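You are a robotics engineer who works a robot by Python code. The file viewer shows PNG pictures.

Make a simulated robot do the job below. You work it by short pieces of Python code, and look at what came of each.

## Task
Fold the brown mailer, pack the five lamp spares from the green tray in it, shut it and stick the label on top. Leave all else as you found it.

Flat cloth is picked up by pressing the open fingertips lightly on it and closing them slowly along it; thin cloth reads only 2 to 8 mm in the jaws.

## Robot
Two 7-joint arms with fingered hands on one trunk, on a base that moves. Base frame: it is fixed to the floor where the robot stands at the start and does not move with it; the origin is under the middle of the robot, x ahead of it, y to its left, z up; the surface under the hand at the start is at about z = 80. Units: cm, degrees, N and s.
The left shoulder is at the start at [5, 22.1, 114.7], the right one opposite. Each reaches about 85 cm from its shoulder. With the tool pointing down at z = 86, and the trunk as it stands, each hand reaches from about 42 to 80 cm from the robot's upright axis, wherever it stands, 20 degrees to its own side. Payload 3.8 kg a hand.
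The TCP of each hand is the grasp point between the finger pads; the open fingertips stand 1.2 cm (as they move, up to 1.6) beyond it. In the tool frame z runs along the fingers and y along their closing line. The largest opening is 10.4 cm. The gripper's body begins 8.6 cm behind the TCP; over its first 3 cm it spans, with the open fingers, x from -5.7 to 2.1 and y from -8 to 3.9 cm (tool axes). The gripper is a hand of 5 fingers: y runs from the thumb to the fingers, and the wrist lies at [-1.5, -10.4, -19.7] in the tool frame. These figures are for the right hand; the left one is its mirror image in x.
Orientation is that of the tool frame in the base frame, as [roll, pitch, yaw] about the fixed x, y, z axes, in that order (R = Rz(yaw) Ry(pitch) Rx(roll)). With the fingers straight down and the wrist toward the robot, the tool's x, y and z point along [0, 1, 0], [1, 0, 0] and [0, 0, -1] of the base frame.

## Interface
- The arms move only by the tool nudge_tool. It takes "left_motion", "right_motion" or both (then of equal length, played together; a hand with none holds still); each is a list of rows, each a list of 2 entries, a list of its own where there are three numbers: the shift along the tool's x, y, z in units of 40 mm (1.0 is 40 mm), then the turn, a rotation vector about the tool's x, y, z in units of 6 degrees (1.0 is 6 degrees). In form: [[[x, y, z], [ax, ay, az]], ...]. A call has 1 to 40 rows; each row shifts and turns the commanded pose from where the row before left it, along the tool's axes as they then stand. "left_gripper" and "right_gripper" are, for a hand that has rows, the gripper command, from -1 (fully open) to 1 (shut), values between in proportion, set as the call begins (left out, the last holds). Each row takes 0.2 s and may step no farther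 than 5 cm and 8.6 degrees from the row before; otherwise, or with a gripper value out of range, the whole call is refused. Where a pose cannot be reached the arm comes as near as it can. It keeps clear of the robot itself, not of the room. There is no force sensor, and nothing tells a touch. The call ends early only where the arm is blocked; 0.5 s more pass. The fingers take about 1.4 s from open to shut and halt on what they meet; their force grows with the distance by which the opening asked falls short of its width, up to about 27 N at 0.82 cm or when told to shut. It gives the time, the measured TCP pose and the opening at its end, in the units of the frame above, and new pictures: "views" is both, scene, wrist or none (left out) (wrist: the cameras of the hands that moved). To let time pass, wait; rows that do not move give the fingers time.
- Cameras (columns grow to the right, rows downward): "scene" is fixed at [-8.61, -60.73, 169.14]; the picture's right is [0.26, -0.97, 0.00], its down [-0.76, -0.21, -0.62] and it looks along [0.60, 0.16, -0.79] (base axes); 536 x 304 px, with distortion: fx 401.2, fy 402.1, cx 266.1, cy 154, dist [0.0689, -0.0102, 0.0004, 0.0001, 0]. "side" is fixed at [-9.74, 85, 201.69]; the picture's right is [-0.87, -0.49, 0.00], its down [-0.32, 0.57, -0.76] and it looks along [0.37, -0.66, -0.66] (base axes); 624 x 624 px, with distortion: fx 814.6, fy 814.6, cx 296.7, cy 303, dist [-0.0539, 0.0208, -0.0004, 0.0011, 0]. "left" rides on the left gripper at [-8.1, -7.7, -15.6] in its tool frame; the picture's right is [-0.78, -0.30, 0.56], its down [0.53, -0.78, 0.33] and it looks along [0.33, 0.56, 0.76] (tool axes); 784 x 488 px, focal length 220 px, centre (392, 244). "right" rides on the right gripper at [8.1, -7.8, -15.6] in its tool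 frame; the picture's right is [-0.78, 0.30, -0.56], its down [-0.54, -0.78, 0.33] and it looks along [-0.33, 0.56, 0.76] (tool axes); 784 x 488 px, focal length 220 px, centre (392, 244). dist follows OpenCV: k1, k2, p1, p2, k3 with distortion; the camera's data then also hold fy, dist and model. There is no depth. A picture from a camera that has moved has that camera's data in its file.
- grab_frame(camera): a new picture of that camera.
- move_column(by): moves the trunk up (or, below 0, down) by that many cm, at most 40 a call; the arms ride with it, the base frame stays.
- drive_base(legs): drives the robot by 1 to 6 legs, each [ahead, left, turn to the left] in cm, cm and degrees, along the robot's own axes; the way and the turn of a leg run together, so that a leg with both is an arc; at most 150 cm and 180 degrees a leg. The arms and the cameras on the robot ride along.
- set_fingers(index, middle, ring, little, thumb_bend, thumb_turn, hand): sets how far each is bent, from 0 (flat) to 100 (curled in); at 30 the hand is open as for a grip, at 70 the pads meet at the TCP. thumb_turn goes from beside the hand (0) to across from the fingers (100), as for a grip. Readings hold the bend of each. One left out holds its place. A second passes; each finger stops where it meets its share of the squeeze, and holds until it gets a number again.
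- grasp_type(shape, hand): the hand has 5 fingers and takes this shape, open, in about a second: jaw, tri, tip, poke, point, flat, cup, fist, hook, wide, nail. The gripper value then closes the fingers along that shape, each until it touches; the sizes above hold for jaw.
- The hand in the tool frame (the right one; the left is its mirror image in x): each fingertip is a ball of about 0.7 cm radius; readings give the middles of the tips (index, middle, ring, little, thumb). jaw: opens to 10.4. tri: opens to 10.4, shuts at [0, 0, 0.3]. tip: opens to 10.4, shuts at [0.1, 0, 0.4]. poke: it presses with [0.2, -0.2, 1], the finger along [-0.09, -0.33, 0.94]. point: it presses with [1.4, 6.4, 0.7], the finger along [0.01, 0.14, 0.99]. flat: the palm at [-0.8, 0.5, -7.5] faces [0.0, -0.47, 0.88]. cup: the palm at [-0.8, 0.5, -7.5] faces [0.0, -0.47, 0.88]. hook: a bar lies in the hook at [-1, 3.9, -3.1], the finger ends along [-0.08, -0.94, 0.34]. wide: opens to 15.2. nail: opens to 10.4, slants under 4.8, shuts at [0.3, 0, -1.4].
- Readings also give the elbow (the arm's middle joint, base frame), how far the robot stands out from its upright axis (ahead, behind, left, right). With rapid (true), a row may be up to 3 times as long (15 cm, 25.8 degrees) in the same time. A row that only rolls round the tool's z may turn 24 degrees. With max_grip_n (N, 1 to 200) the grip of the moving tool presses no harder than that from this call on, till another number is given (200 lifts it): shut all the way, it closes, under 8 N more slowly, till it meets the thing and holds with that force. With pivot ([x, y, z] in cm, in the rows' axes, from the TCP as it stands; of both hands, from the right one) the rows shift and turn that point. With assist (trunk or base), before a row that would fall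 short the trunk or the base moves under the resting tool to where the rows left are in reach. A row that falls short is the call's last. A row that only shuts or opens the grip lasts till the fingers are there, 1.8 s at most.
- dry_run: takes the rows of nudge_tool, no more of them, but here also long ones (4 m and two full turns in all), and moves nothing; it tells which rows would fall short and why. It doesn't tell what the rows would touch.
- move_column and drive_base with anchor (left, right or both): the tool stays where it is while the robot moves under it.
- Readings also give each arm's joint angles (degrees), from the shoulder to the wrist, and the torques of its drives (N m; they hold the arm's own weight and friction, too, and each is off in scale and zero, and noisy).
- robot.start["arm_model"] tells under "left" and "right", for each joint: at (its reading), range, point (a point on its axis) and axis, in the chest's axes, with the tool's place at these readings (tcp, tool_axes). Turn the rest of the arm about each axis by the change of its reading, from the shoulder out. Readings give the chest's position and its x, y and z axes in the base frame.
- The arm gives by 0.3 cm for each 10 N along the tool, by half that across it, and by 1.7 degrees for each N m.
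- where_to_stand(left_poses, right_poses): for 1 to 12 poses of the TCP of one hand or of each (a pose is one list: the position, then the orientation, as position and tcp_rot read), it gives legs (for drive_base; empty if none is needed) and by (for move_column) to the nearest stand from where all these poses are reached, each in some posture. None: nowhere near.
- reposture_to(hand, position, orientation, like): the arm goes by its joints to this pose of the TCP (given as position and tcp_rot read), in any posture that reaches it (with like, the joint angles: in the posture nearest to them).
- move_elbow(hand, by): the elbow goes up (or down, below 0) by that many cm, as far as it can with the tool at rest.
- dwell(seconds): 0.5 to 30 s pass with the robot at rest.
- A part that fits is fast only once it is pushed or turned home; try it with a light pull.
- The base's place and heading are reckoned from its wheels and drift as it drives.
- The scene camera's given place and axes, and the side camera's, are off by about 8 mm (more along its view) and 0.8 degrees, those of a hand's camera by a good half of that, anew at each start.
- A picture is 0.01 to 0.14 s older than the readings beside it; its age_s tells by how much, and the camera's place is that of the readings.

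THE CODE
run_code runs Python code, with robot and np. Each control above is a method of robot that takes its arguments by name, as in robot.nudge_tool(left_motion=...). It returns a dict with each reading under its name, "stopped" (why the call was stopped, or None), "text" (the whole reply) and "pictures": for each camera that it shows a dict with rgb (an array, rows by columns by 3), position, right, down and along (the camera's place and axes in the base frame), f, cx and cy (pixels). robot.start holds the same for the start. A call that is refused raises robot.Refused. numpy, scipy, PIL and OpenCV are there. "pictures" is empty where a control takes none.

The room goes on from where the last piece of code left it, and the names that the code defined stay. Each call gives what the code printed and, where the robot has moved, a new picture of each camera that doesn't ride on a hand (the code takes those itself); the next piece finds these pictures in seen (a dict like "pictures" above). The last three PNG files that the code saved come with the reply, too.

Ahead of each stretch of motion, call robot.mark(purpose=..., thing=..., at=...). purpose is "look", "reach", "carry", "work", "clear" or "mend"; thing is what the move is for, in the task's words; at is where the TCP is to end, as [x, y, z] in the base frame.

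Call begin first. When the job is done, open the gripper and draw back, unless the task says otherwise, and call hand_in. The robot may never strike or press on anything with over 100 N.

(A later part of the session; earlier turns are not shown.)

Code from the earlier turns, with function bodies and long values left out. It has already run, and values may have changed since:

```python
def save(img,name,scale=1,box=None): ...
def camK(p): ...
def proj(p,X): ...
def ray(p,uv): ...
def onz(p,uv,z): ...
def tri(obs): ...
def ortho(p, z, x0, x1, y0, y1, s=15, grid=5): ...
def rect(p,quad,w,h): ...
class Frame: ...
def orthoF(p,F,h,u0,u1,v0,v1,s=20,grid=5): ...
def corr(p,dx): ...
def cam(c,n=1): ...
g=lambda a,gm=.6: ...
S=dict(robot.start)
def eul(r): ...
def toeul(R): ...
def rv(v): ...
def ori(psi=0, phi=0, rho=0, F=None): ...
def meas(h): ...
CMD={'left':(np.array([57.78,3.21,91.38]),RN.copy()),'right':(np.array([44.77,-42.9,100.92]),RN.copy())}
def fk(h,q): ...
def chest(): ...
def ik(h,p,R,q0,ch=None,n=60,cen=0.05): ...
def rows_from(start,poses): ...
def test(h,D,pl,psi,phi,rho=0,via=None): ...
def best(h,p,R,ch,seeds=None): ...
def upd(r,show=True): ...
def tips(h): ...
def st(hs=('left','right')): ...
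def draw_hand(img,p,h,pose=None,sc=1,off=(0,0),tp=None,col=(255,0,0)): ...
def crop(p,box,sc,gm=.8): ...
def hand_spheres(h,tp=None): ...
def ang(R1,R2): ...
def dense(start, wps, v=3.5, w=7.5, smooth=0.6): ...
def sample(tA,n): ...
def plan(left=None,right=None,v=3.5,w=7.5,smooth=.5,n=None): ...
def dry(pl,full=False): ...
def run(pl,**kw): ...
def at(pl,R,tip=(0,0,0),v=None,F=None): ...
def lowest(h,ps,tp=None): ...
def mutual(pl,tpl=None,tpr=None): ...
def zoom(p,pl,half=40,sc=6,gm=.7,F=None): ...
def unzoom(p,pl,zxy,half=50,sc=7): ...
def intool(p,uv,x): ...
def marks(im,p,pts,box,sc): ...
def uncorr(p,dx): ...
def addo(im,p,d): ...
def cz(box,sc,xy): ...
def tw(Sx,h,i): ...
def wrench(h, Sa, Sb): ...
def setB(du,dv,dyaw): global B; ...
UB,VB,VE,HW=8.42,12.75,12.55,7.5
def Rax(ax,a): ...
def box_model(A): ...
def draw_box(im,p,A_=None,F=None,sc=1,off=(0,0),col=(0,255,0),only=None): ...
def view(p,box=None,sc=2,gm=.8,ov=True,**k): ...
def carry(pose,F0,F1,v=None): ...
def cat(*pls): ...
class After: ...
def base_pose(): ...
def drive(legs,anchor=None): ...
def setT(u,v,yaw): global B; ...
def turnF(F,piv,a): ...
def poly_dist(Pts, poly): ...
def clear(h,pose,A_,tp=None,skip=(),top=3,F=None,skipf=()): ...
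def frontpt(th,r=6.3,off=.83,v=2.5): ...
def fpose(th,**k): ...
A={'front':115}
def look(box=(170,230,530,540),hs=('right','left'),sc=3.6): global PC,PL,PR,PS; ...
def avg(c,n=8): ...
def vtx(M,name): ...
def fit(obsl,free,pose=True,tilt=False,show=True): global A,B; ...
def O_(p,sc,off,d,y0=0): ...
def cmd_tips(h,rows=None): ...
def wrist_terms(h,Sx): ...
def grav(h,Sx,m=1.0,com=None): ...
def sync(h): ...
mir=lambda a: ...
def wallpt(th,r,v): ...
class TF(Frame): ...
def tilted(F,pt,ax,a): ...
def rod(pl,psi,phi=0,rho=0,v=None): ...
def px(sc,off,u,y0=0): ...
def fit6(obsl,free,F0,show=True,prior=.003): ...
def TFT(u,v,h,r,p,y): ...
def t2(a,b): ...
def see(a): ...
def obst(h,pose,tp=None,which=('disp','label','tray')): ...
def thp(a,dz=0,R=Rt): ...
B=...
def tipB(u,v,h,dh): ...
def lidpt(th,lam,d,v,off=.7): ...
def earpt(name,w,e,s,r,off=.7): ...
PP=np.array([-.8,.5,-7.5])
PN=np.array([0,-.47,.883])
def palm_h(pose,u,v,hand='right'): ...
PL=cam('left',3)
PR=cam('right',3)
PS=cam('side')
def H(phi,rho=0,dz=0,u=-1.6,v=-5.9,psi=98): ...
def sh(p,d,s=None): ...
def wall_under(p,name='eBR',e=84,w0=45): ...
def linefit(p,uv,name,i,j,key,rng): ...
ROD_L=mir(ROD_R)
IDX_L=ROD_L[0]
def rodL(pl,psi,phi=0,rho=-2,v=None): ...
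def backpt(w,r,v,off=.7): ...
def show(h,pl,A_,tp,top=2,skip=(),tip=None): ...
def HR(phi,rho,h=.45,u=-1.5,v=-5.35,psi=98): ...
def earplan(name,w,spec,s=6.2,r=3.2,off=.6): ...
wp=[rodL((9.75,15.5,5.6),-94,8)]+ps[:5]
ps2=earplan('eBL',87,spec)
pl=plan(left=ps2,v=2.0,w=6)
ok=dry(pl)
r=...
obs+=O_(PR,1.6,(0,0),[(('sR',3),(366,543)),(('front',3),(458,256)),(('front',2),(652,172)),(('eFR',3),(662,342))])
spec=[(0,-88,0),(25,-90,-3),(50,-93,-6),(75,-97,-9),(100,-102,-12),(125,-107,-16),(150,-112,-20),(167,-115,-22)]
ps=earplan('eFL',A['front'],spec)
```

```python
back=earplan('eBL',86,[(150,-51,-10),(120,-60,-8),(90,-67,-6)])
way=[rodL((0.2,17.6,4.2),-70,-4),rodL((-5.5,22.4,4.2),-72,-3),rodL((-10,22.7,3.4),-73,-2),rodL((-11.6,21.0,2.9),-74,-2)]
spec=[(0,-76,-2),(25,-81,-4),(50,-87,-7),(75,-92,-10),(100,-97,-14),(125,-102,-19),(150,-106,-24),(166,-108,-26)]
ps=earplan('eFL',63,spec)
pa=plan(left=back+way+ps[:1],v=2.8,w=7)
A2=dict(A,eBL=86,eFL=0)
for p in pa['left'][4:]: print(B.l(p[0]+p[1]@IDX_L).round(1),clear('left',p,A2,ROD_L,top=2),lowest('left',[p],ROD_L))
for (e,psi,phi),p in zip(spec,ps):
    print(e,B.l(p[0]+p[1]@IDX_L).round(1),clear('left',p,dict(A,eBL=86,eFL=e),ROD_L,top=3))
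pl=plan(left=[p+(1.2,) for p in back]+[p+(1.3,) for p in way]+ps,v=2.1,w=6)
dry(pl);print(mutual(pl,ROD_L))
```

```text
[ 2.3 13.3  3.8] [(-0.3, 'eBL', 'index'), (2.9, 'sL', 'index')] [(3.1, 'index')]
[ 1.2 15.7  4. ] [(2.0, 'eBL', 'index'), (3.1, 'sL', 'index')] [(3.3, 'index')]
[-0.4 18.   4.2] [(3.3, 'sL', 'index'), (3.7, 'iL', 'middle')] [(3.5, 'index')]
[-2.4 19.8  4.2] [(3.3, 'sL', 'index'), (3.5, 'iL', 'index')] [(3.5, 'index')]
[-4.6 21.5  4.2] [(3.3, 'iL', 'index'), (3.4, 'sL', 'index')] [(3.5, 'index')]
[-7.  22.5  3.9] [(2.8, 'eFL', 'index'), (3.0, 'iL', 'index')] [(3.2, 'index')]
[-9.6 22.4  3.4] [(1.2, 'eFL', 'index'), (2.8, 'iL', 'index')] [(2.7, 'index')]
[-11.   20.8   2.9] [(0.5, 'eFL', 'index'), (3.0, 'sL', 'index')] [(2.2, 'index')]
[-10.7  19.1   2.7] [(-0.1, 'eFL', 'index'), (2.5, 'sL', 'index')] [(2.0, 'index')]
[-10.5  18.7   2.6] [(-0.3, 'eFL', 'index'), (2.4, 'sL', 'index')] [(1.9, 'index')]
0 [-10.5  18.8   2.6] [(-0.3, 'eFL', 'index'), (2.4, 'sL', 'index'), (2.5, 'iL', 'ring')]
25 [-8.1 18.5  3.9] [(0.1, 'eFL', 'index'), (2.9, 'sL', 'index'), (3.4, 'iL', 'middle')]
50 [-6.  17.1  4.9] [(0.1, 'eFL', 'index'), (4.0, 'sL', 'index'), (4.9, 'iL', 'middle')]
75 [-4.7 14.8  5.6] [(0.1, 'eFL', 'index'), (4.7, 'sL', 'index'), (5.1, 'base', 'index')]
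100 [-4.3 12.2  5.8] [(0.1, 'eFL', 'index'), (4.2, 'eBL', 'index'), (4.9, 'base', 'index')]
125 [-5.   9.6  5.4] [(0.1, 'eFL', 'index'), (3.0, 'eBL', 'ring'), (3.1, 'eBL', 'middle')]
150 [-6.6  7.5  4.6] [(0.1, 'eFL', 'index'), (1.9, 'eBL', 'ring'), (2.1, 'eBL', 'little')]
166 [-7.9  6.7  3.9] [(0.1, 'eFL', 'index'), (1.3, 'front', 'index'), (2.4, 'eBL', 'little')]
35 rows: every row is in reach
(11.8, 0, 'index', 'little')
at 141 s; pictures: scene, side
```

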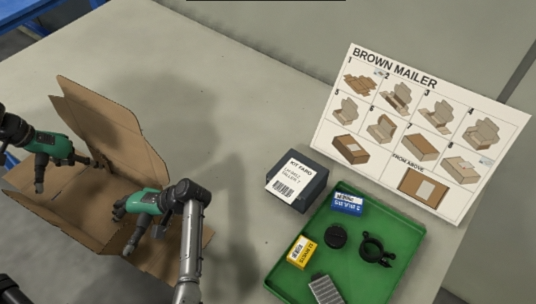

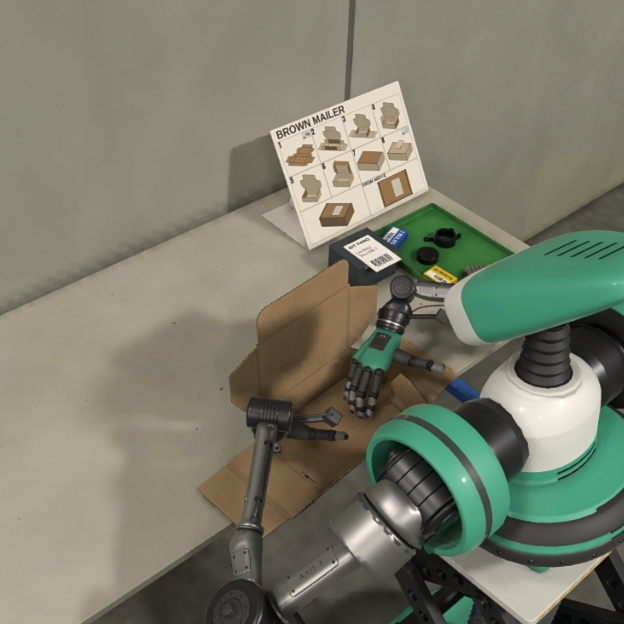

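```python
way=[rodL((0.2,17.6,4.2),-70,-4),rodL((-5.5,22.6,4.2),-72,-3),rodL((-10.2,22.9,3.4),-73,-2),rodL((-11.9,21.0,2.9),-74,-2)]
pl=plan(left=[p+(2.6,) for p in back]+[p+(3.,) for p in way]+ps[:5],v=2.1,w=6.5)
robot.mark(purpose='work',thing='front left ear of the brown mailer',at=list(map(float,pl['left'][-1][0])))
r=run(pl);print(r['stopped']);st()
A.update(eBL=86,eFL=100)
look()
```

```text
TEXT: left joints allow a turn about the tool's z of: [150.0, -60.0]
None
left tcp [-1.95 21.91  5.6 ] err [ 0.1   0.01 -0.02] rot err [-0.    0.06  0.1 ] gap 15.22 bend [0.0, 95.0, 95.0, 95.0, 35.0, 1.0]
   tips [[-4.3, 11.83, 5.95], [-0.85, 21.79, 10.58], [0.67, 21.69, 11.13], [2.46, 21.48, 11.57], [-12.33, 23.88, 14.35]]
   q [26.6, 68.7, -24.4, 121.2, 89.8, -84.2, -52.5] elbow [21.56, 44.26, 104.62]
right tcp [ -1.31 -11.55   0.12] err [0.38 0.07 0.38] rot err [ 1.13 -1.14 -0.39] gap 14.98 bend [31.0, 29.0, 30.0, 31.0, 17.0, 5.0]
   tips [[-2.74, -6.15, 1.37], [-1.42, -5.56, 0.88], [0.5, -5.27, 0.96], [2.89, -5.7, 2.09], [-9.01, -18.89, 9.65]]
   q [55.1, 42.8, -62.7, 90.4, 111.9, -75.8, -68.3] elbow [0.38, -42.66, 99.68]
at 146 s; pictures: scene, side, hc.png, side.png
```

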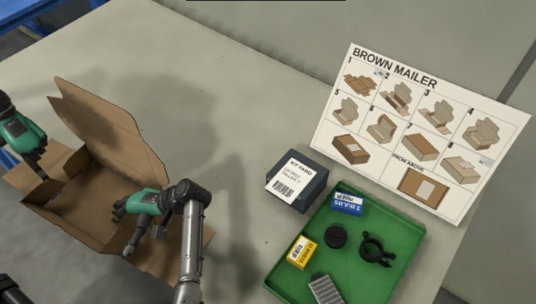

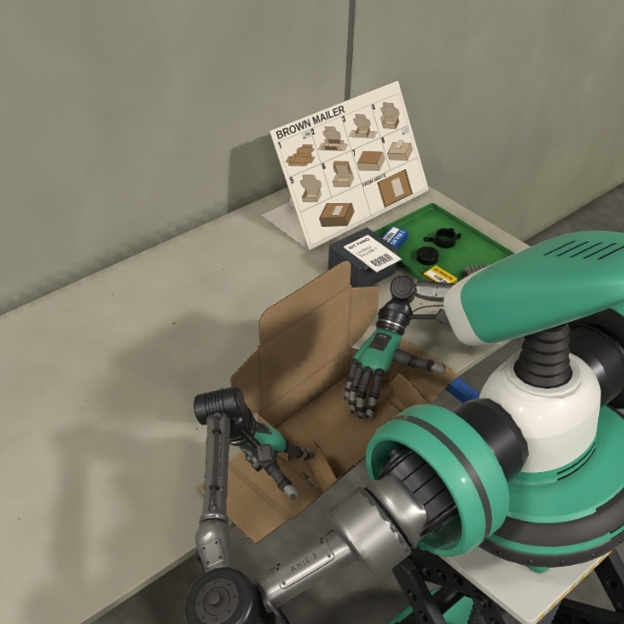

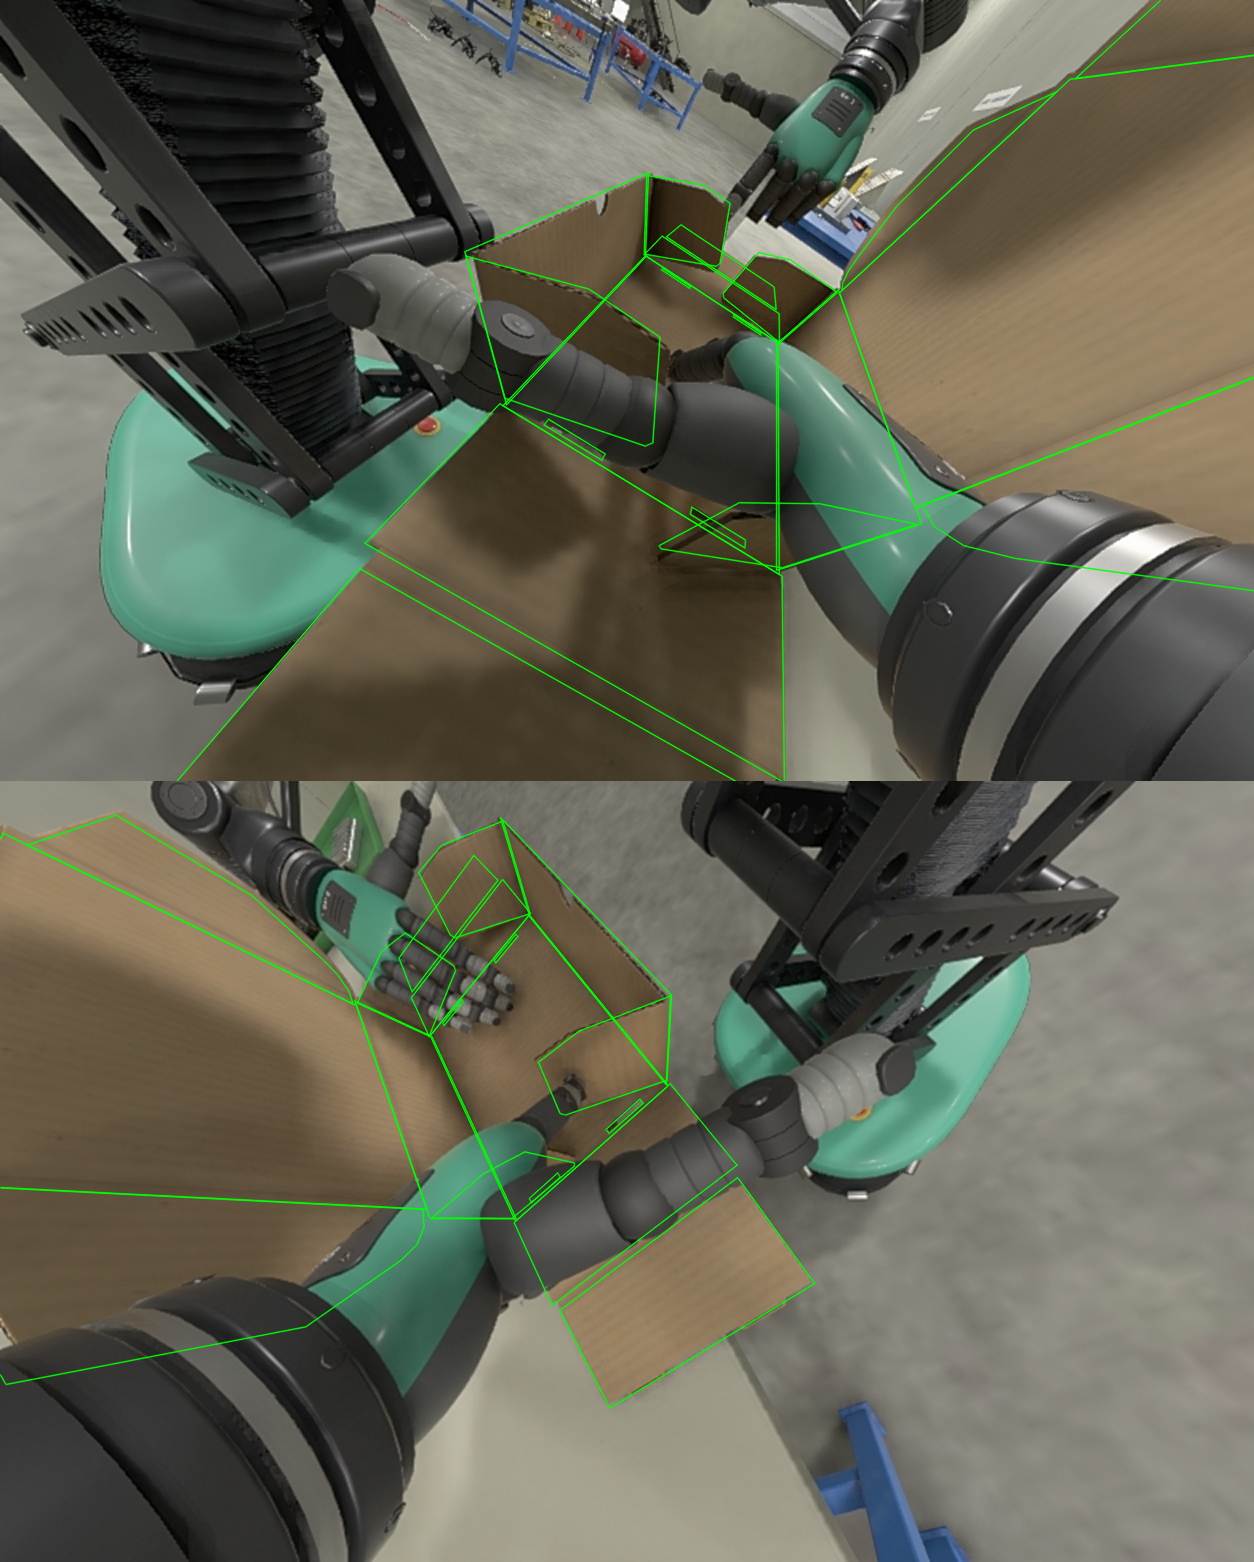

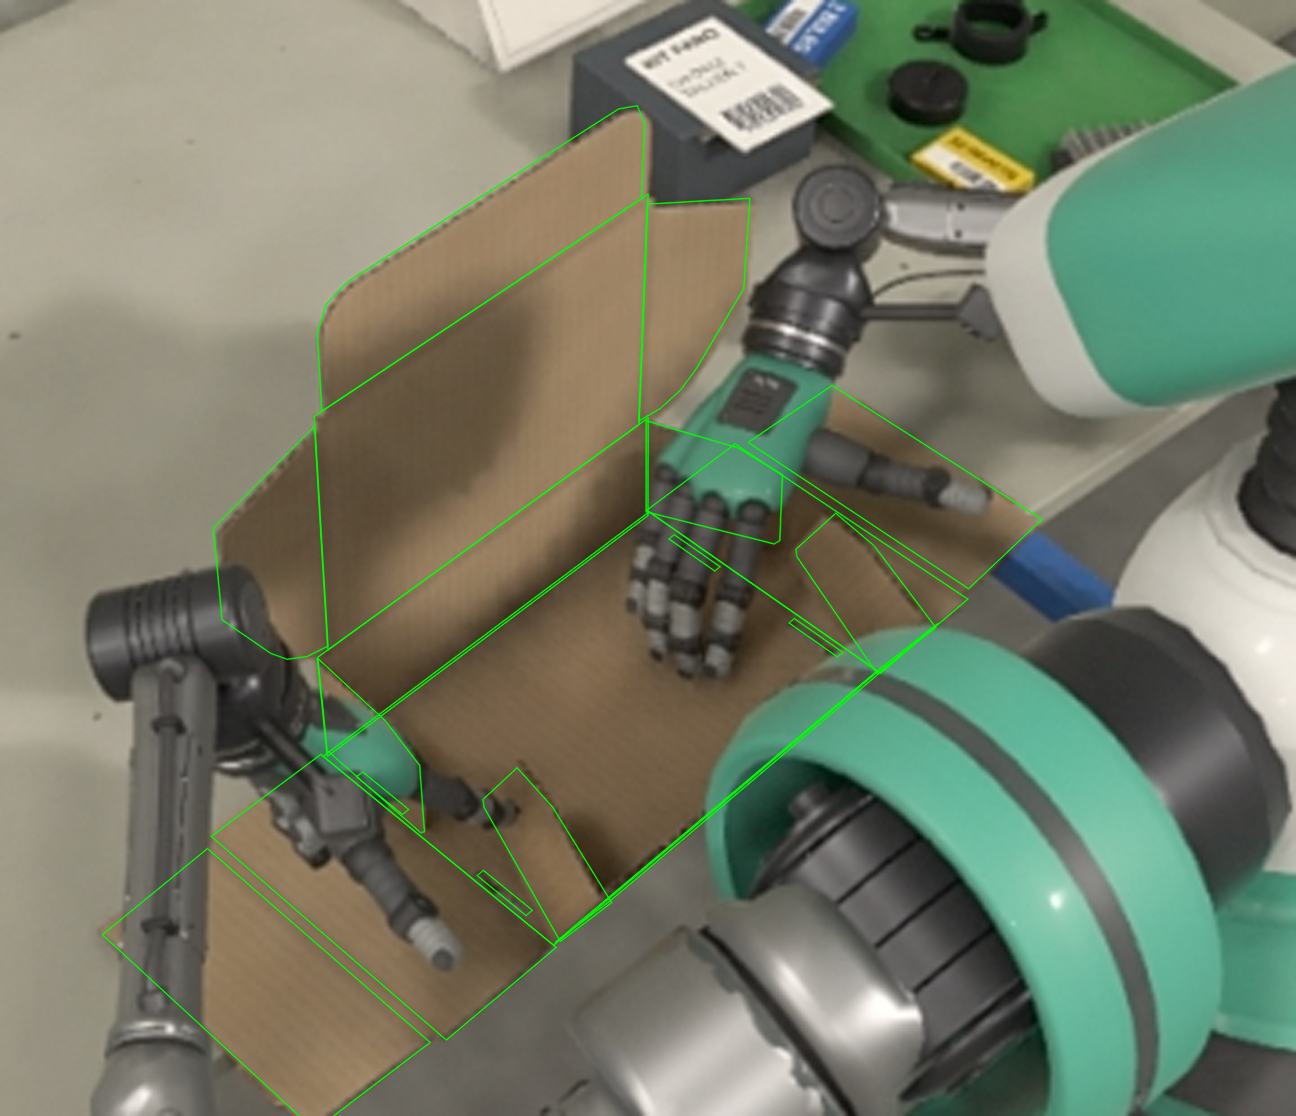

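```python
pl=plan(left=ps[5:],v=2.1,w=6.5)
robot.mark(purpose='work',thing='front left ear of the brown mailer',at=list(map(float,pl['left'][-1][0])))
r=run(pl);print(r['stopped']);st()
A.update(eFL=167)
look()
```

```text
TEXT: left joints allow a turn about the tool's z of: [170.0, -40.0]
None
left tcp [-3.89 15.64  6.04] err [ 0.   -0.02  0.19] rot err [-0.01  0.01  0.11] gap 15.19 bend [0.0, 95.0, 95.0, 95.0, 35.0, 1.0]
   tips [[-8.19, 6.48, 4.21], [-3.16, 14.33, 10.92], [-1.73, 13.83, 11.47], [-0.03, 13.19, 11.9], [-14.28, 17.81, 14.74]]
   q [40.8, 52.9, -40.1, 127.0, 73.5, -100.3, -43.6] elbow [25.56, 37.63, 99.96]
right tcp [ -1.3  -11.55   0.12] err [0.39 0.07 0.38] rot err [ 1.02 -1.05 -0.17] gap 14.98 bend [31.0, 29.0, 30.0, 31.0, 17.0, 5.0]
   tips [[-2.75, -6.15, 1.36], [-1.43, -5.56, 0.87], [0.49, -5.26, 0.94], [2.88, -5.68, 2.07], [-8.96, -18.89, 9.67]]
   q [55.1, 42.8, -62.7, 90.3, 111.9, -75.8, -68.3] elbow [0.38, -42.66, 99.68]
at 149 s; pictures: scene, side, hc.png, side.png
```

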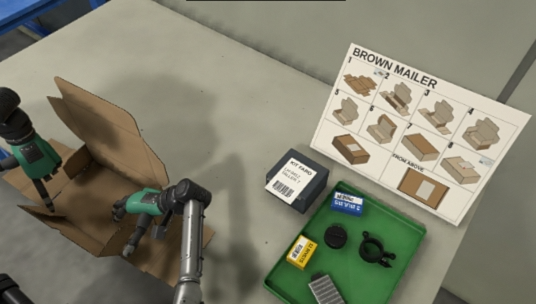

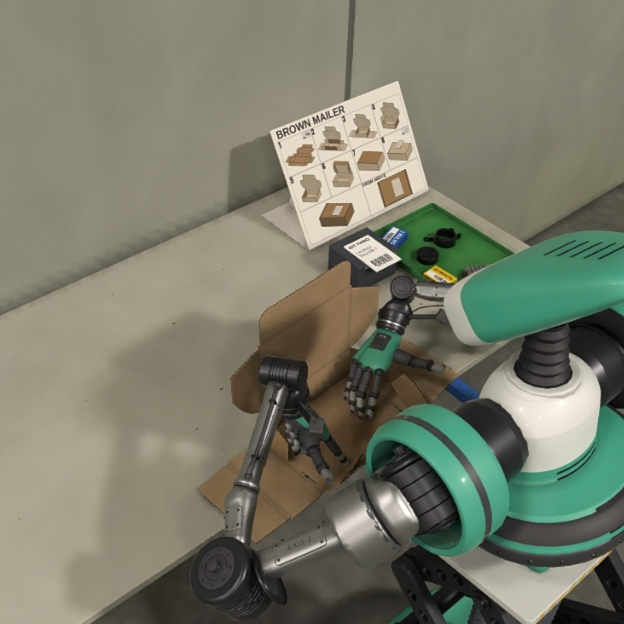

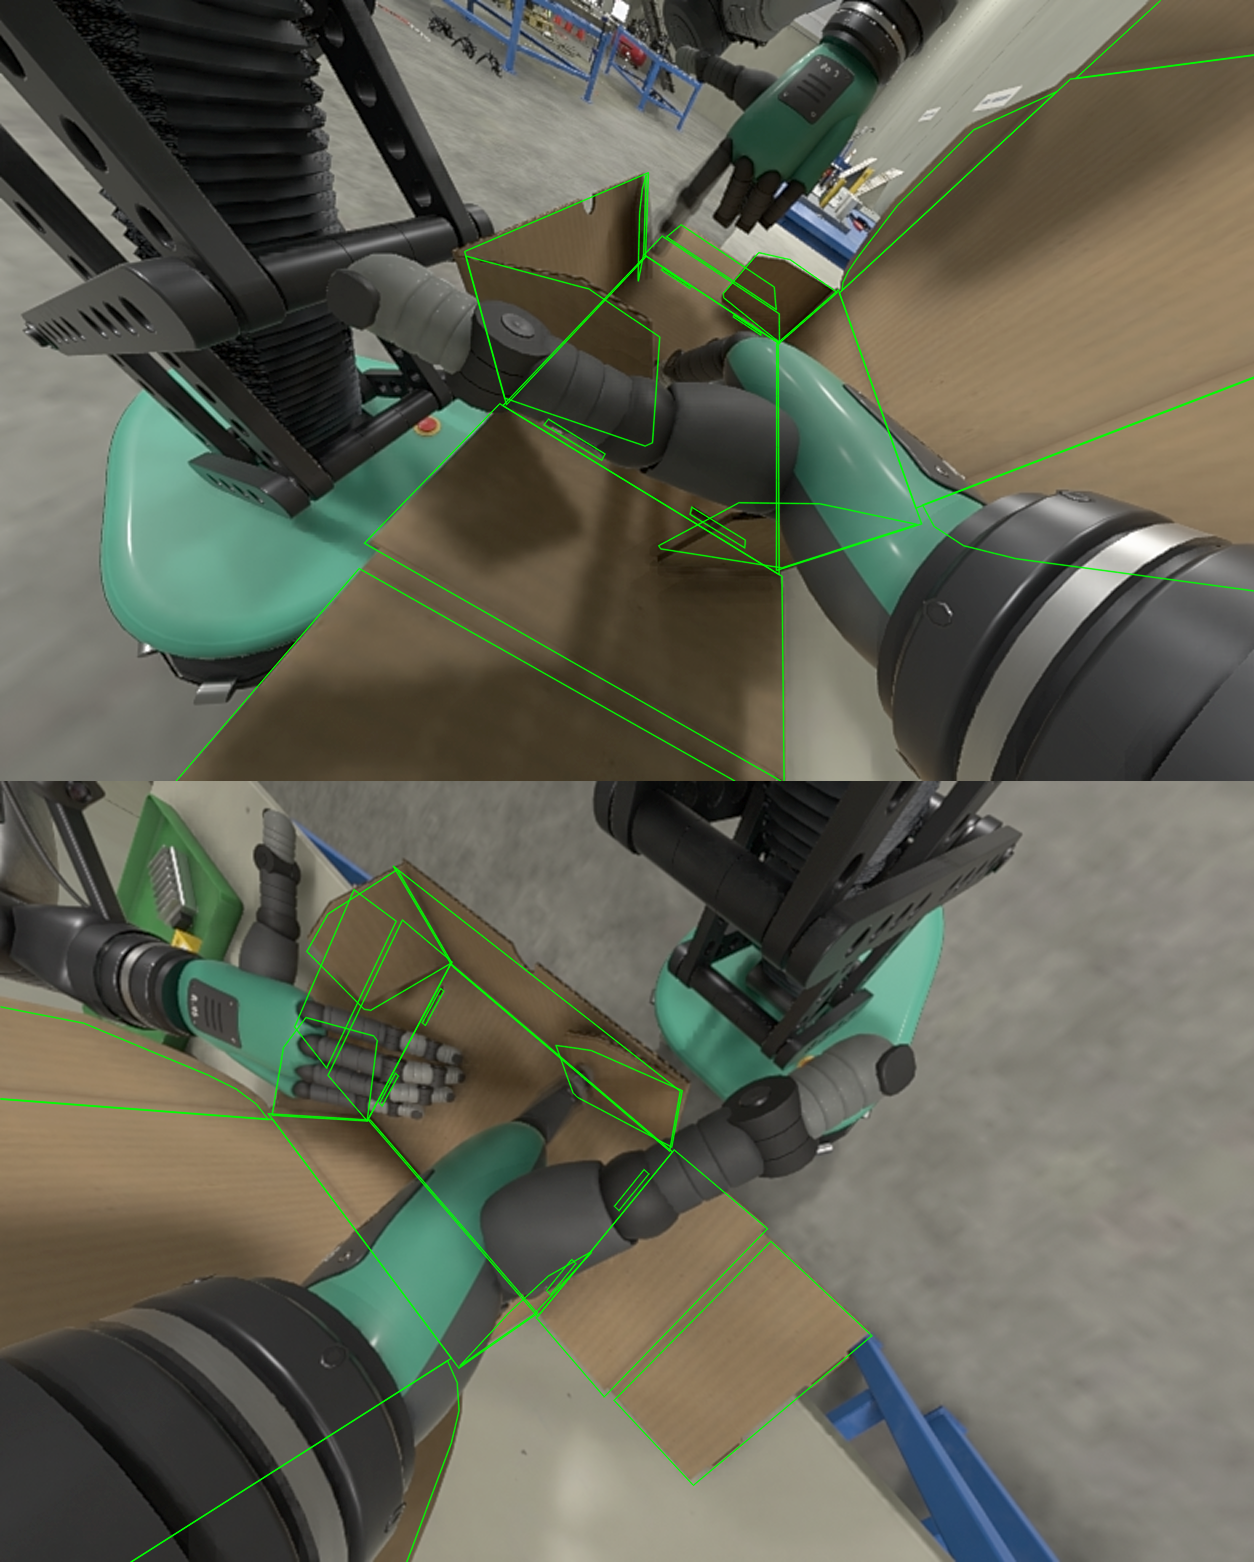

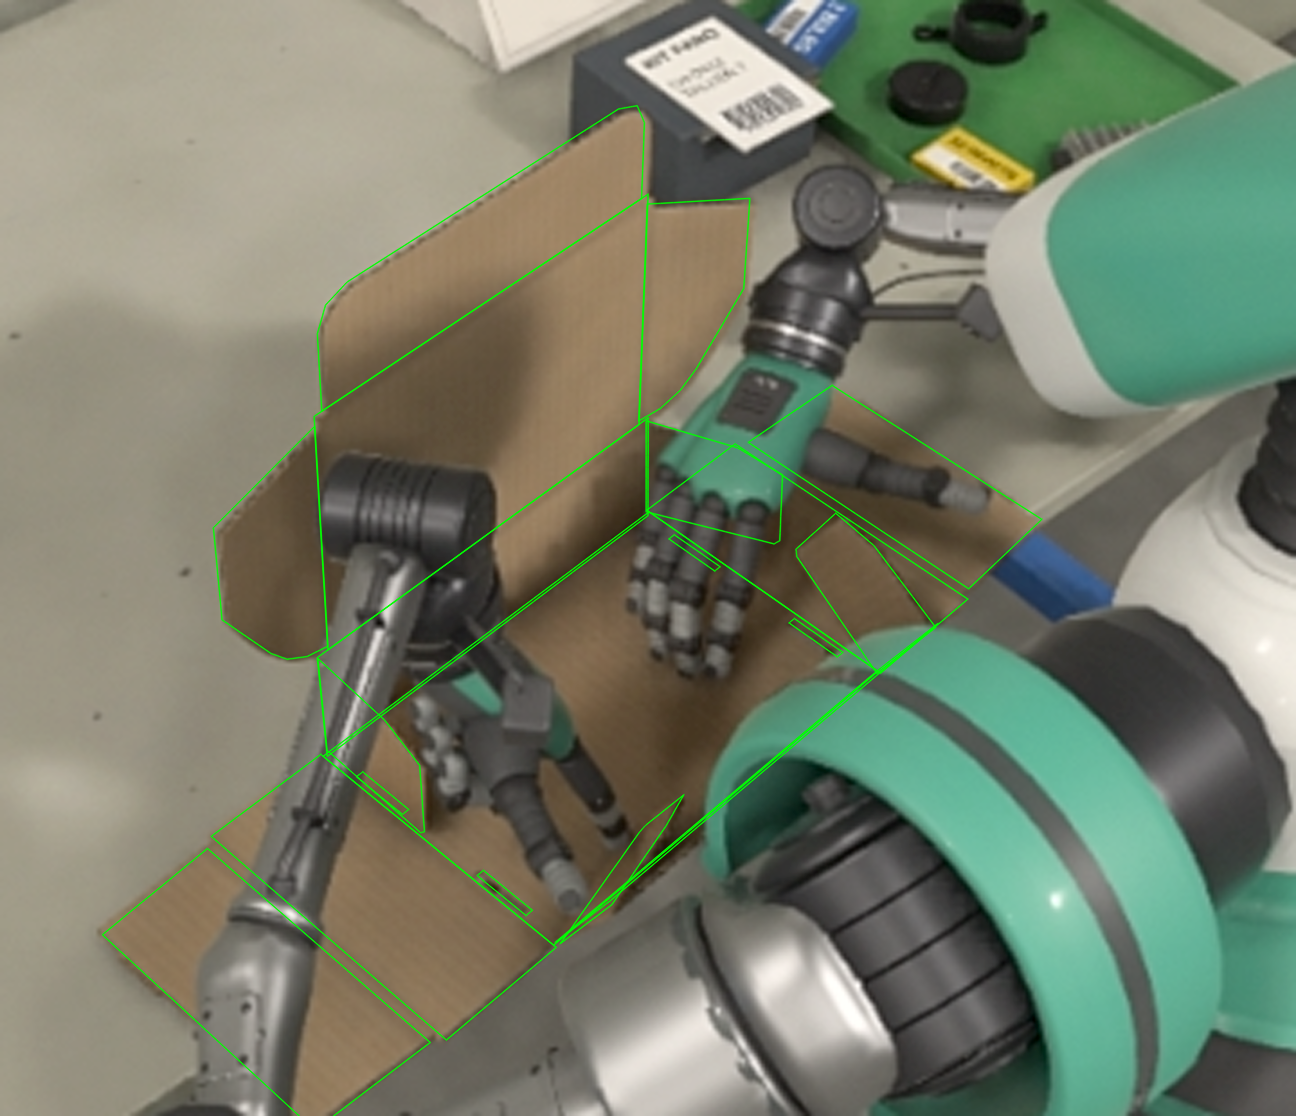

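```python
A.update(front=61,eFL=86,eBL=86)
m=meas('right');c=CMD['right']
dp=m[0]-c[0];dR=m[1]@c[1].T
def defl(p): return (p[0]+dp,dR@p[1])
print('now',wall_under(m,'eBR',67),wall_under(m,'eFR',83))
for phi in (13,14,15,16,17):
    for rho in (4,2,0,-2):
        p=defl(HR(phi,rho))
        print(phi,rho,wall_under(p,'eBR',67),wall_under(p,'eFR',83),[round(x,2) for x in B.l(np.array(S['right_fingertips'])@p[1].T+p[0])[:4,2]],clear('right',p,dict(A,front=85,eFR=83),top=2,skip=('base','eBR','back','sR','iR')))
print(B.l(c[0]),B.l(HR(13,14)[0]))
```

```text
now None 45.0
13 4 45.0 45.0 [np.float64(1.05), np.float64(0.8), np.float64(1.2), np.float64(2.7)] [(0.1, 'eFR', 'palm'), (1.2, 'eFR', 'index')]
13 2 45.0 45.0 [np.float64(0.99), np.float64(0.79), np.float64(1.25), np.float64(2.82)] [(-0.0, 'eFR', 'palm'), (1.2, 'eFR', 'index')]
13 0 45.0 45.0 [np.float64(0.92), np.float64(0.78), np.float64(1.3), np.float64(2.94)] [(-0.2, 'eFR', 'palm'), (1.1, 'eFR', 'index')]
13 -2 45.0 45.0 [np.float64(0.86), np.float64(0.76), np.float64(1.35), np.float64(3.05)] [(-0.4, 'eFR', 'palm'), (1.1, 'eFR', 'index')]
14 4 45.0 45.0 [np.float64(1.04), np.float64(0.8), np.float64(1.2), np.float64(2.68)] [(0.0, 'eFR', 'palm'), (1.1, 'eFR', 'index')]
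14 2 45.0 45.0 [np.float64(0.98), np.float64(0.79), np.float64(1.25), np.float64(2.8)] [(-0.2, 'eFR', 'palm'), (1.1, 'eFR', 'index')]
14 0 45.0 45.0 [np.float64(0.91), np.float64(0.77), np.float64(1.3), np.float64(2.92)] [(-0.3, 'eFR', 'palm'), (1.0, 'eFR', 'index')]
14 -2 45.0 45.0 [np.float64(0.85), np.float64(0.76), np.float64(1.35), np.float64(3.03)] [(-0.5, 'eFR', 'palm'), (1.0, 'eFR', 'index')]
15 4 45.0 45.0 [np.float64(1.03), np.float64(0.8), np.float64(1.19), np.float64(2.66)] [(-0.1, 'eFR', 'palm'), (1.0, 'eFR', 'index')]
15 2 45.0 45.0 [np.float64(0.97), np.float64(0.78), np.float64(1.24), np.float64(2.78)] [(-0.3, 'eFR', 'palm'), (1.0, 'eFR', 'index')]
15 0 45.0 45.0 [np.float64(0.91), np.float64(0.77), np.float64(1.29), np.float64(2.9)] [(-0.4, 'eFR', 'palm'), (0.9, 'eFR', 'index')]
15 -2 45.0 45.0 [np.float64(0.84), np.float64(0.76), np.float64(1.34), np.float64(3.01)] [(-0.6, 'eFR', 'palm'), (0.9, 'eFR', 'index')]
16 4 45.0 45.0 [np.float64(1.02), np.float64(0.79), np.float64(1.19), np.float64(2.64)] [(-0.3, 'eFR', 'palm'), (0.9, 'eFR', 'index')]
16 2 45.0 45.0 [np.float64(0.96), np.float64(0.78), np.float64(1.24), np.float64(2.76)] [(-0.4, 'eFR', 'palm'), (0.9, 'eFR', 'index')]
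16 0 45.0 45.0 [np.float64(0.9), np.float64(0.77), np.float64(1.29), np.float64(2.87)] [(-0.6, 'eFR', 'palm'), (0.8, 'eFR', 'index')]
16 -2 45.0 45.0 [np.float64(0.83), np.float64(0.75), np.float64(1.34), np.float64(2.99)] [(-0.7, 'eFR', 'palm'), (0.8, 'eFR', 'index')]
17 4 45.0 45.0 [np.float64(1.01), np.float64(0.79), np.float64(1.18), np.float64(2.62)] [(-0.4, 'eFR', 'palm'), (0.8, 'eFR', 'index')]
17 2 45.0 45.0 [np.float64(0.95), np.float64(0.78), np.float64(1.23), np.float64(2.74)] [(-0.5, 'eFR', 'palm'), (0.8, 'eFR', 'index')]
17 0 45.0 45.0 [np.float64(0.89), np.float64(0.76), np.float64(1.28), np.float64(2.85)] [(-0.7, 'eFR', 'palm'), (0.7, 'eFR', 'index')]
17 -2 45.0 45.0 [np.float64(0.83), np.float64(0.75), np.float64(1.33), np.float64(2.97)] [(-0.8, 'eFR', 'palm'), (0.7, 'eFR', 'index')]
[ -1.69 -11.62  -0.26] [ -1.76 -11.59  -0.26]
at 149 s; pictures: none, as the robot has not moved
```

```python
def ear_gap(p,name,w,e):
    k='back' if name[1]=='B' else 'front';P_=box_model({k:w,name:e})[name];best=(9,)
    for a,b in((2,3),(3,4),(4,5)):
        for t in np.linspace(0,1,9):
            x=P_[a]*(1-t)+P_[b]*t;hh,xx,aa=palm_h(p,x[0],x[1])
            if -5.3<xx<1.8 and hh-x[2]<best[0]: best=(round(hh-x[2],2),xx,aa)
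    return best
print('now',[ear_gap(m,'eBR',w,67) for w in (80,83,86,89)])
for phi in (13,15,17):
    for rho in (4,0):
        p=defl(HR(phi,rho))
        print(phi,rho,'B',[ear_gap(p,'eBR',w,67)[0] for w in (80,83,86,89)],'F',[ear_gap(p,'eFR',w,83)[0] for w in (74,77,80,83,86,89)],ear_gap(p,'eFR',83,83))
print(PP,PN)
```

```text
now [(np.float64(-0.8), -5.0, -2.6), (np.float64(-0.61), -4.6, -2.5), (np.float64(-0.56), -4.9, -2.3), (np.float64(-0.57), -5.2, -2.1)]
13 4 B [np.float64(0.08), np.float64(0.16), np.float64(0.31), np.float64(0.52)] F [np.float64(-0.29), np.float64(-0.05), np.float64(0.18), np.float64(0.27), np.float64(0.45), np.float64(0.61)] (np.float64(0.27), 1.7, -0.3)
13 0 B [np.float64(0.55), np.float64(0.53), np.float64(0.61), np.float64(0.83)] F [np.float64(-0.62), np.float64(-0.41), np.float64(-0.21), np.float64(-0.04), np.float64(0.12), np.float64(0.26)] (np.float64(-0.04), 1.5, -0.2)
15 4 B [np.float64(-0.33), np.float64(-0.24), np.float64(-0.08), np.float64(0.13)] F [np.float64(-0.62), np.float64(-0.38), np.float64(-0.15), np.float64(-0.05), np.float64(0.13), np.float64(0.29)] (np.float64(-0.05), 1.7, -0.0)
15 0 B [np.float64(0.14), np.float64(0.13), np.float64(0.21), np.float64(0.43)] F [np.float64(-0.94), np.float64(-0.73), np.float64(-0.53), np.float64(-0.36), np.float64(-0.19), np.float64(-0.05)] (np.float64(-0.36), 1.5, -0.0)
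17 4 B [np.float64(-0.72), np.float64(-0.63), np.float64(-0.47), np.float64(-0.25)] F [np.float64(-0.94), np.float64(-0.69), np.float64(-0.46), np.float64(-0.36), np.float64(-0.18), np.float64(-0.02)] (np.float64(-0.36), 1.7, 0.2)
17 0 B [np.float64(-0.26), np.float64(-0.27), np.float64(-0.18), np.float64(0.04)] F [np.float64(-1.25), np.float64(-1.04), np.float64(-0.84), np.float64(-0.66), np.float64(-0.5), np.float64(-0.35)] (np.float64(-0.66), 1.5, 0.2)
[-0.8  0.5 -7.5] [ 0.   -0.47  0.88]
at 149 s; pictures: none, as the robot has not moved
```

```python
def frontpt(w,r,v,off=.7): t=np.radians(w);return np.array([-UB-r*np.cos(t)-off*np.sin(t),v,.1+r*np.sin(t)-off*np.cos(t)])
back=earplan('eFL',61,[(148,-104,-22),(120,-97,-16),(92,-88,-10)])
way=[rodL((-7,15.3,5.2),-80,-5),rodL((-11,15.3,4.6),-70,0),rodL((-12.9,13.2,4.2),-64,3),rodL(frontpt(60,5.3,10.6,1.0),-60,4)]
push=[rodL(frontpt(w,5.3,10.5),-60,4) for w in (70,79,86)]
pa=plan(left=[p+(2.6,) for p in back]+[p+(2.8,) for p in way],v=2.1,w=7)
for p in pa['left'][3:]: print(B.l(p[0]+p[1]@IDX_L).round(1),clear('left',p,A,ROD_L,top=3))
for w,p in zip((70,79,86),push): print(w,clear('left',p,dict(A,front=w),ROD_L,top=3))
H2=HR(17,3)
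print(obst('right',H2),clear('right',H2,dict(A,front=86,eFR=83),top=4,skip=('base','eBR','eFR')))
pl=plan(left=[p+(2.6,) for p in back]+[p+(2.8,) for p in way]+push,v=1.4,w=7)
with After(pl):
    p2=plan(right=[H2],v=1,w=3)
pl=cat(pl,p2);dry(pl)
```

```text
[-4.8 11.6  5.8] [(-0.7, 'eFL', 'index'), (4.3, 'eFL', 'middle'), (4.6, 'eFL', 'palm')]
[-5.1 13.4  5.7] [(-0.2, 'eFL', 'index'), (4.8, 'sL', 'index'), (4.9, 'base', 'index')]
[-6.4 14.7  5.4] [(1.2, 'eFL', 'index'), (4.0, 'front', 'index'), (4.5, 'sL', 'index')]
[-8.2 15.2  5. ] [(1.9, 'eFL', 'index'), (3.0, 'front', 'index'), (4.1, 'sL', 'index')]
[-10.   15.2   4.7] [(2.0, 'eFL', 'index'), (2.0, 'front', 'index'), (4.0, 'sL', 'index')]
[-11.7  14.5   4.5] [(1.4, 'front', 'index'), (1.4, 'eFL', 'index'), (4.5, 'sL', 'index')]
[-12.5  12.8   4.2] [(0.9, 'eFL', 'index'), (1.0, 'front', 'index'), (4.9, 'sL', 'index')]
[-12.1  11.    4.2] [(0.6, 'eFL', 'index'), (0.6, 'front', 'index'), (4.7, 'base', 'index')]
[-11.9  10.6   4.2] [(0.5, 'front', 'index'), (0.5, 'eFL', 'index'), (4.6, 'base', 'index')]
70 [(0.1, 'front', 'index'), (0.3, 'eFL', 'index'), (4.5, 'base', 'index')]
79 [(0.1, 'front', 'index'), (0.5, 'eFL', 'index'), (4.5, 'base', 'index')]
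86 [(0.1, 'front', 'index'), (0.7, 'eFL', 'index'), (4.5, 'sL', 'ring')]
[(15.4, 'label', 'wrist'), (15.5, 'tray', 'wrist'), (18.4, 'disp', 'wrist')] [(3.2, 'dR', 'flange'), (3.5, 'dR', 'palm'), (4.3, 'front', 'index'), (4.4, 'back', 'palm')]
20 rows: left hand would fall short: row 10, 11 (row 10: joint 4 at its end (1 is at the shoulder); short by 1.7 cm and 3.0 degrees; the last pose is in reach with the trunk moved by 5.0 cm; with assist the robot looks for a place from which the rows are in reach)
at 151 s; pictures: scene, side
```

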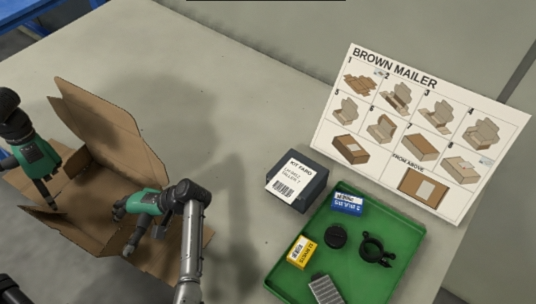

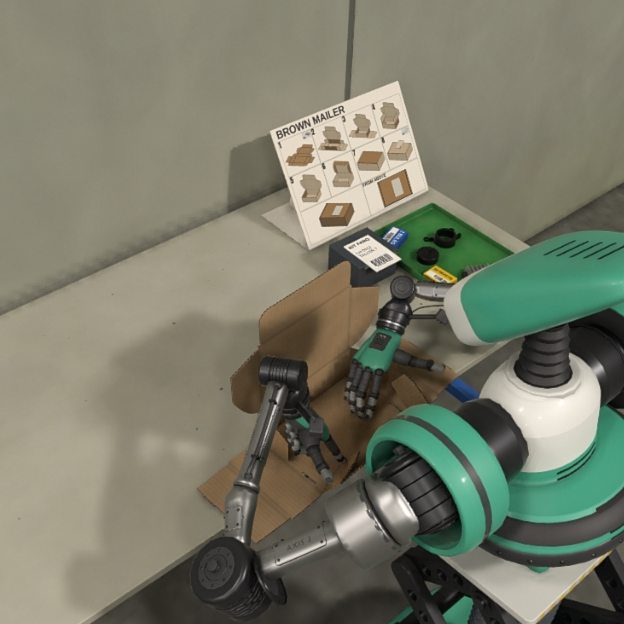

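```python
way=[rodL((-7,15.3,5.2),-84,-4),rodL((-11,15.3,4.6),-79,3),rodL((-13.0,13.2,4.2),-76,8),rodL(frontpt(60,5.3,11.2,1.1),-75,10)]
push=[rodL(frontpt(w,5.3,11.0),-75,10) for w in (70,79,86)]
pa=plan(left=[p+(2.6,) for p in back]+[p+(2.8,) for p in way],v=2.1,w=7)
for p in pa['left'][6:]: print(B.l(p[0]+p[1]@IDX_L).round(1),clear('left',p,A,ROD_L,top=3))
for w,p in zip((70,79,86),push): print(w,clear('left',p,dict(A,front=w),ROD_L,top=3))
pl=plan(left=[p+(2.6,) for p in back]+[p+(2.8,) for p in way]+push,v=1.4,w=7)
with After(pl):
    p2=plan(right=[H2],v=1,w=3)
pl=cat(pl,p2);ok=dry(pl)
if ok:
    robot.mark(purpose='work',thing='front wall of the brown mailer',at=list(map(float,pl['left'][-1][0])))
    r=run(pl);print(r['stopped']);st()
    A.update(front=86)
    look()
```

```text
[-7.8 15.2  5.1] [(1.8, 'eFL', 'index'), (3.2, 'front', 'index'), (4.2, 'sL', 'index')]
[-9.7 15.2  4.8] [(2.0, 'eFL', 'index'), (2.2, 'front', 'index'), (3.8, 'iL', 'middle')]
[-11.5  14.6   4.5] [(1.5, 'front', 'index'), (1.5, 'eFL', 'index'), (3.6, 'iL', 'ring')]
[-12.5  13.1   4.2] [(1.0, 'eFL', 'index'), (1.0, 'front', 'index'), (3.5, 'sL', 'ring')]
[-12.2  11.5   4.2] [(0.5, 'eFL', 'index'), (0.6, 'front', 'index'), (2.8, 'sL', 'ring')]
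[-12.   11.2   4.1] [(0.3, 'eFL', 'index'), (0.4, 'front', 'index'), (2.7, 'sL', 'ring')]
70 [(-0.0, 'eFL', 'index'), (0.0, 'front', 'index'), (3.0, 'sL', 'ring')]
79 [(0.1, 'eFL', 'index'), (0.1, 'front', 'index'), (3.1, 'sL', 'middle')]
86 [(0.1, 'front', 'index'), (0.2, 'eFL', 'index'), (3.1, 'sL', 'middle')]
20 rows: every row is in reach
TEXT: left joints allow a turn about the tool's z of: [170.0, -20.0] | right joints allow a turn about the tool's z of: [210.0, -130.0]
None
left tcp [-10.92  20.1    1.16] err [-0.14  0.11  0.01] rot err [ 0.29  0.11 -0.27] gap 15.59 bend [0.0, 95.0, 95.0, 95.0, 35.0, 1.0]
   tips [[-9.23, 10.73, 6.31], [-10.37, 22.33, 5.72], [-8.98, 23.0, 6.18], [-7.28, 23.64, 6.59], [-22.19, 21.44, 8.89]]
   q [24.5, 105.8, -58.5, 135.1, 140.5, -22.5, -88.2] elbow [16.28, 48.44, 120.25]
right tcp [ -1.57 -11.48  -0.47] err [ 0.32 -0.01  0.43] rot err [ 0.81 -0.15 -0.23] gap 14.98 bend [31.0, 29.0, 30.0, 31.0, 17.0, 5.0]
   tips [[-2.95, -6.13, 1.04], [-1.49, -5.59, 0.97], [0.35, -5.4, 1.21], [2.52, -6.07, 2.65], [-10.98, -19.15, 7.05]]
   q [48.2, 48.6, -59.0, 97.9, 112.0, -65.9, -75.5] elbow [-3.4, -43.96, 99.46]
at 156 s; pictures: scene, side, hc.png, side.png
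```

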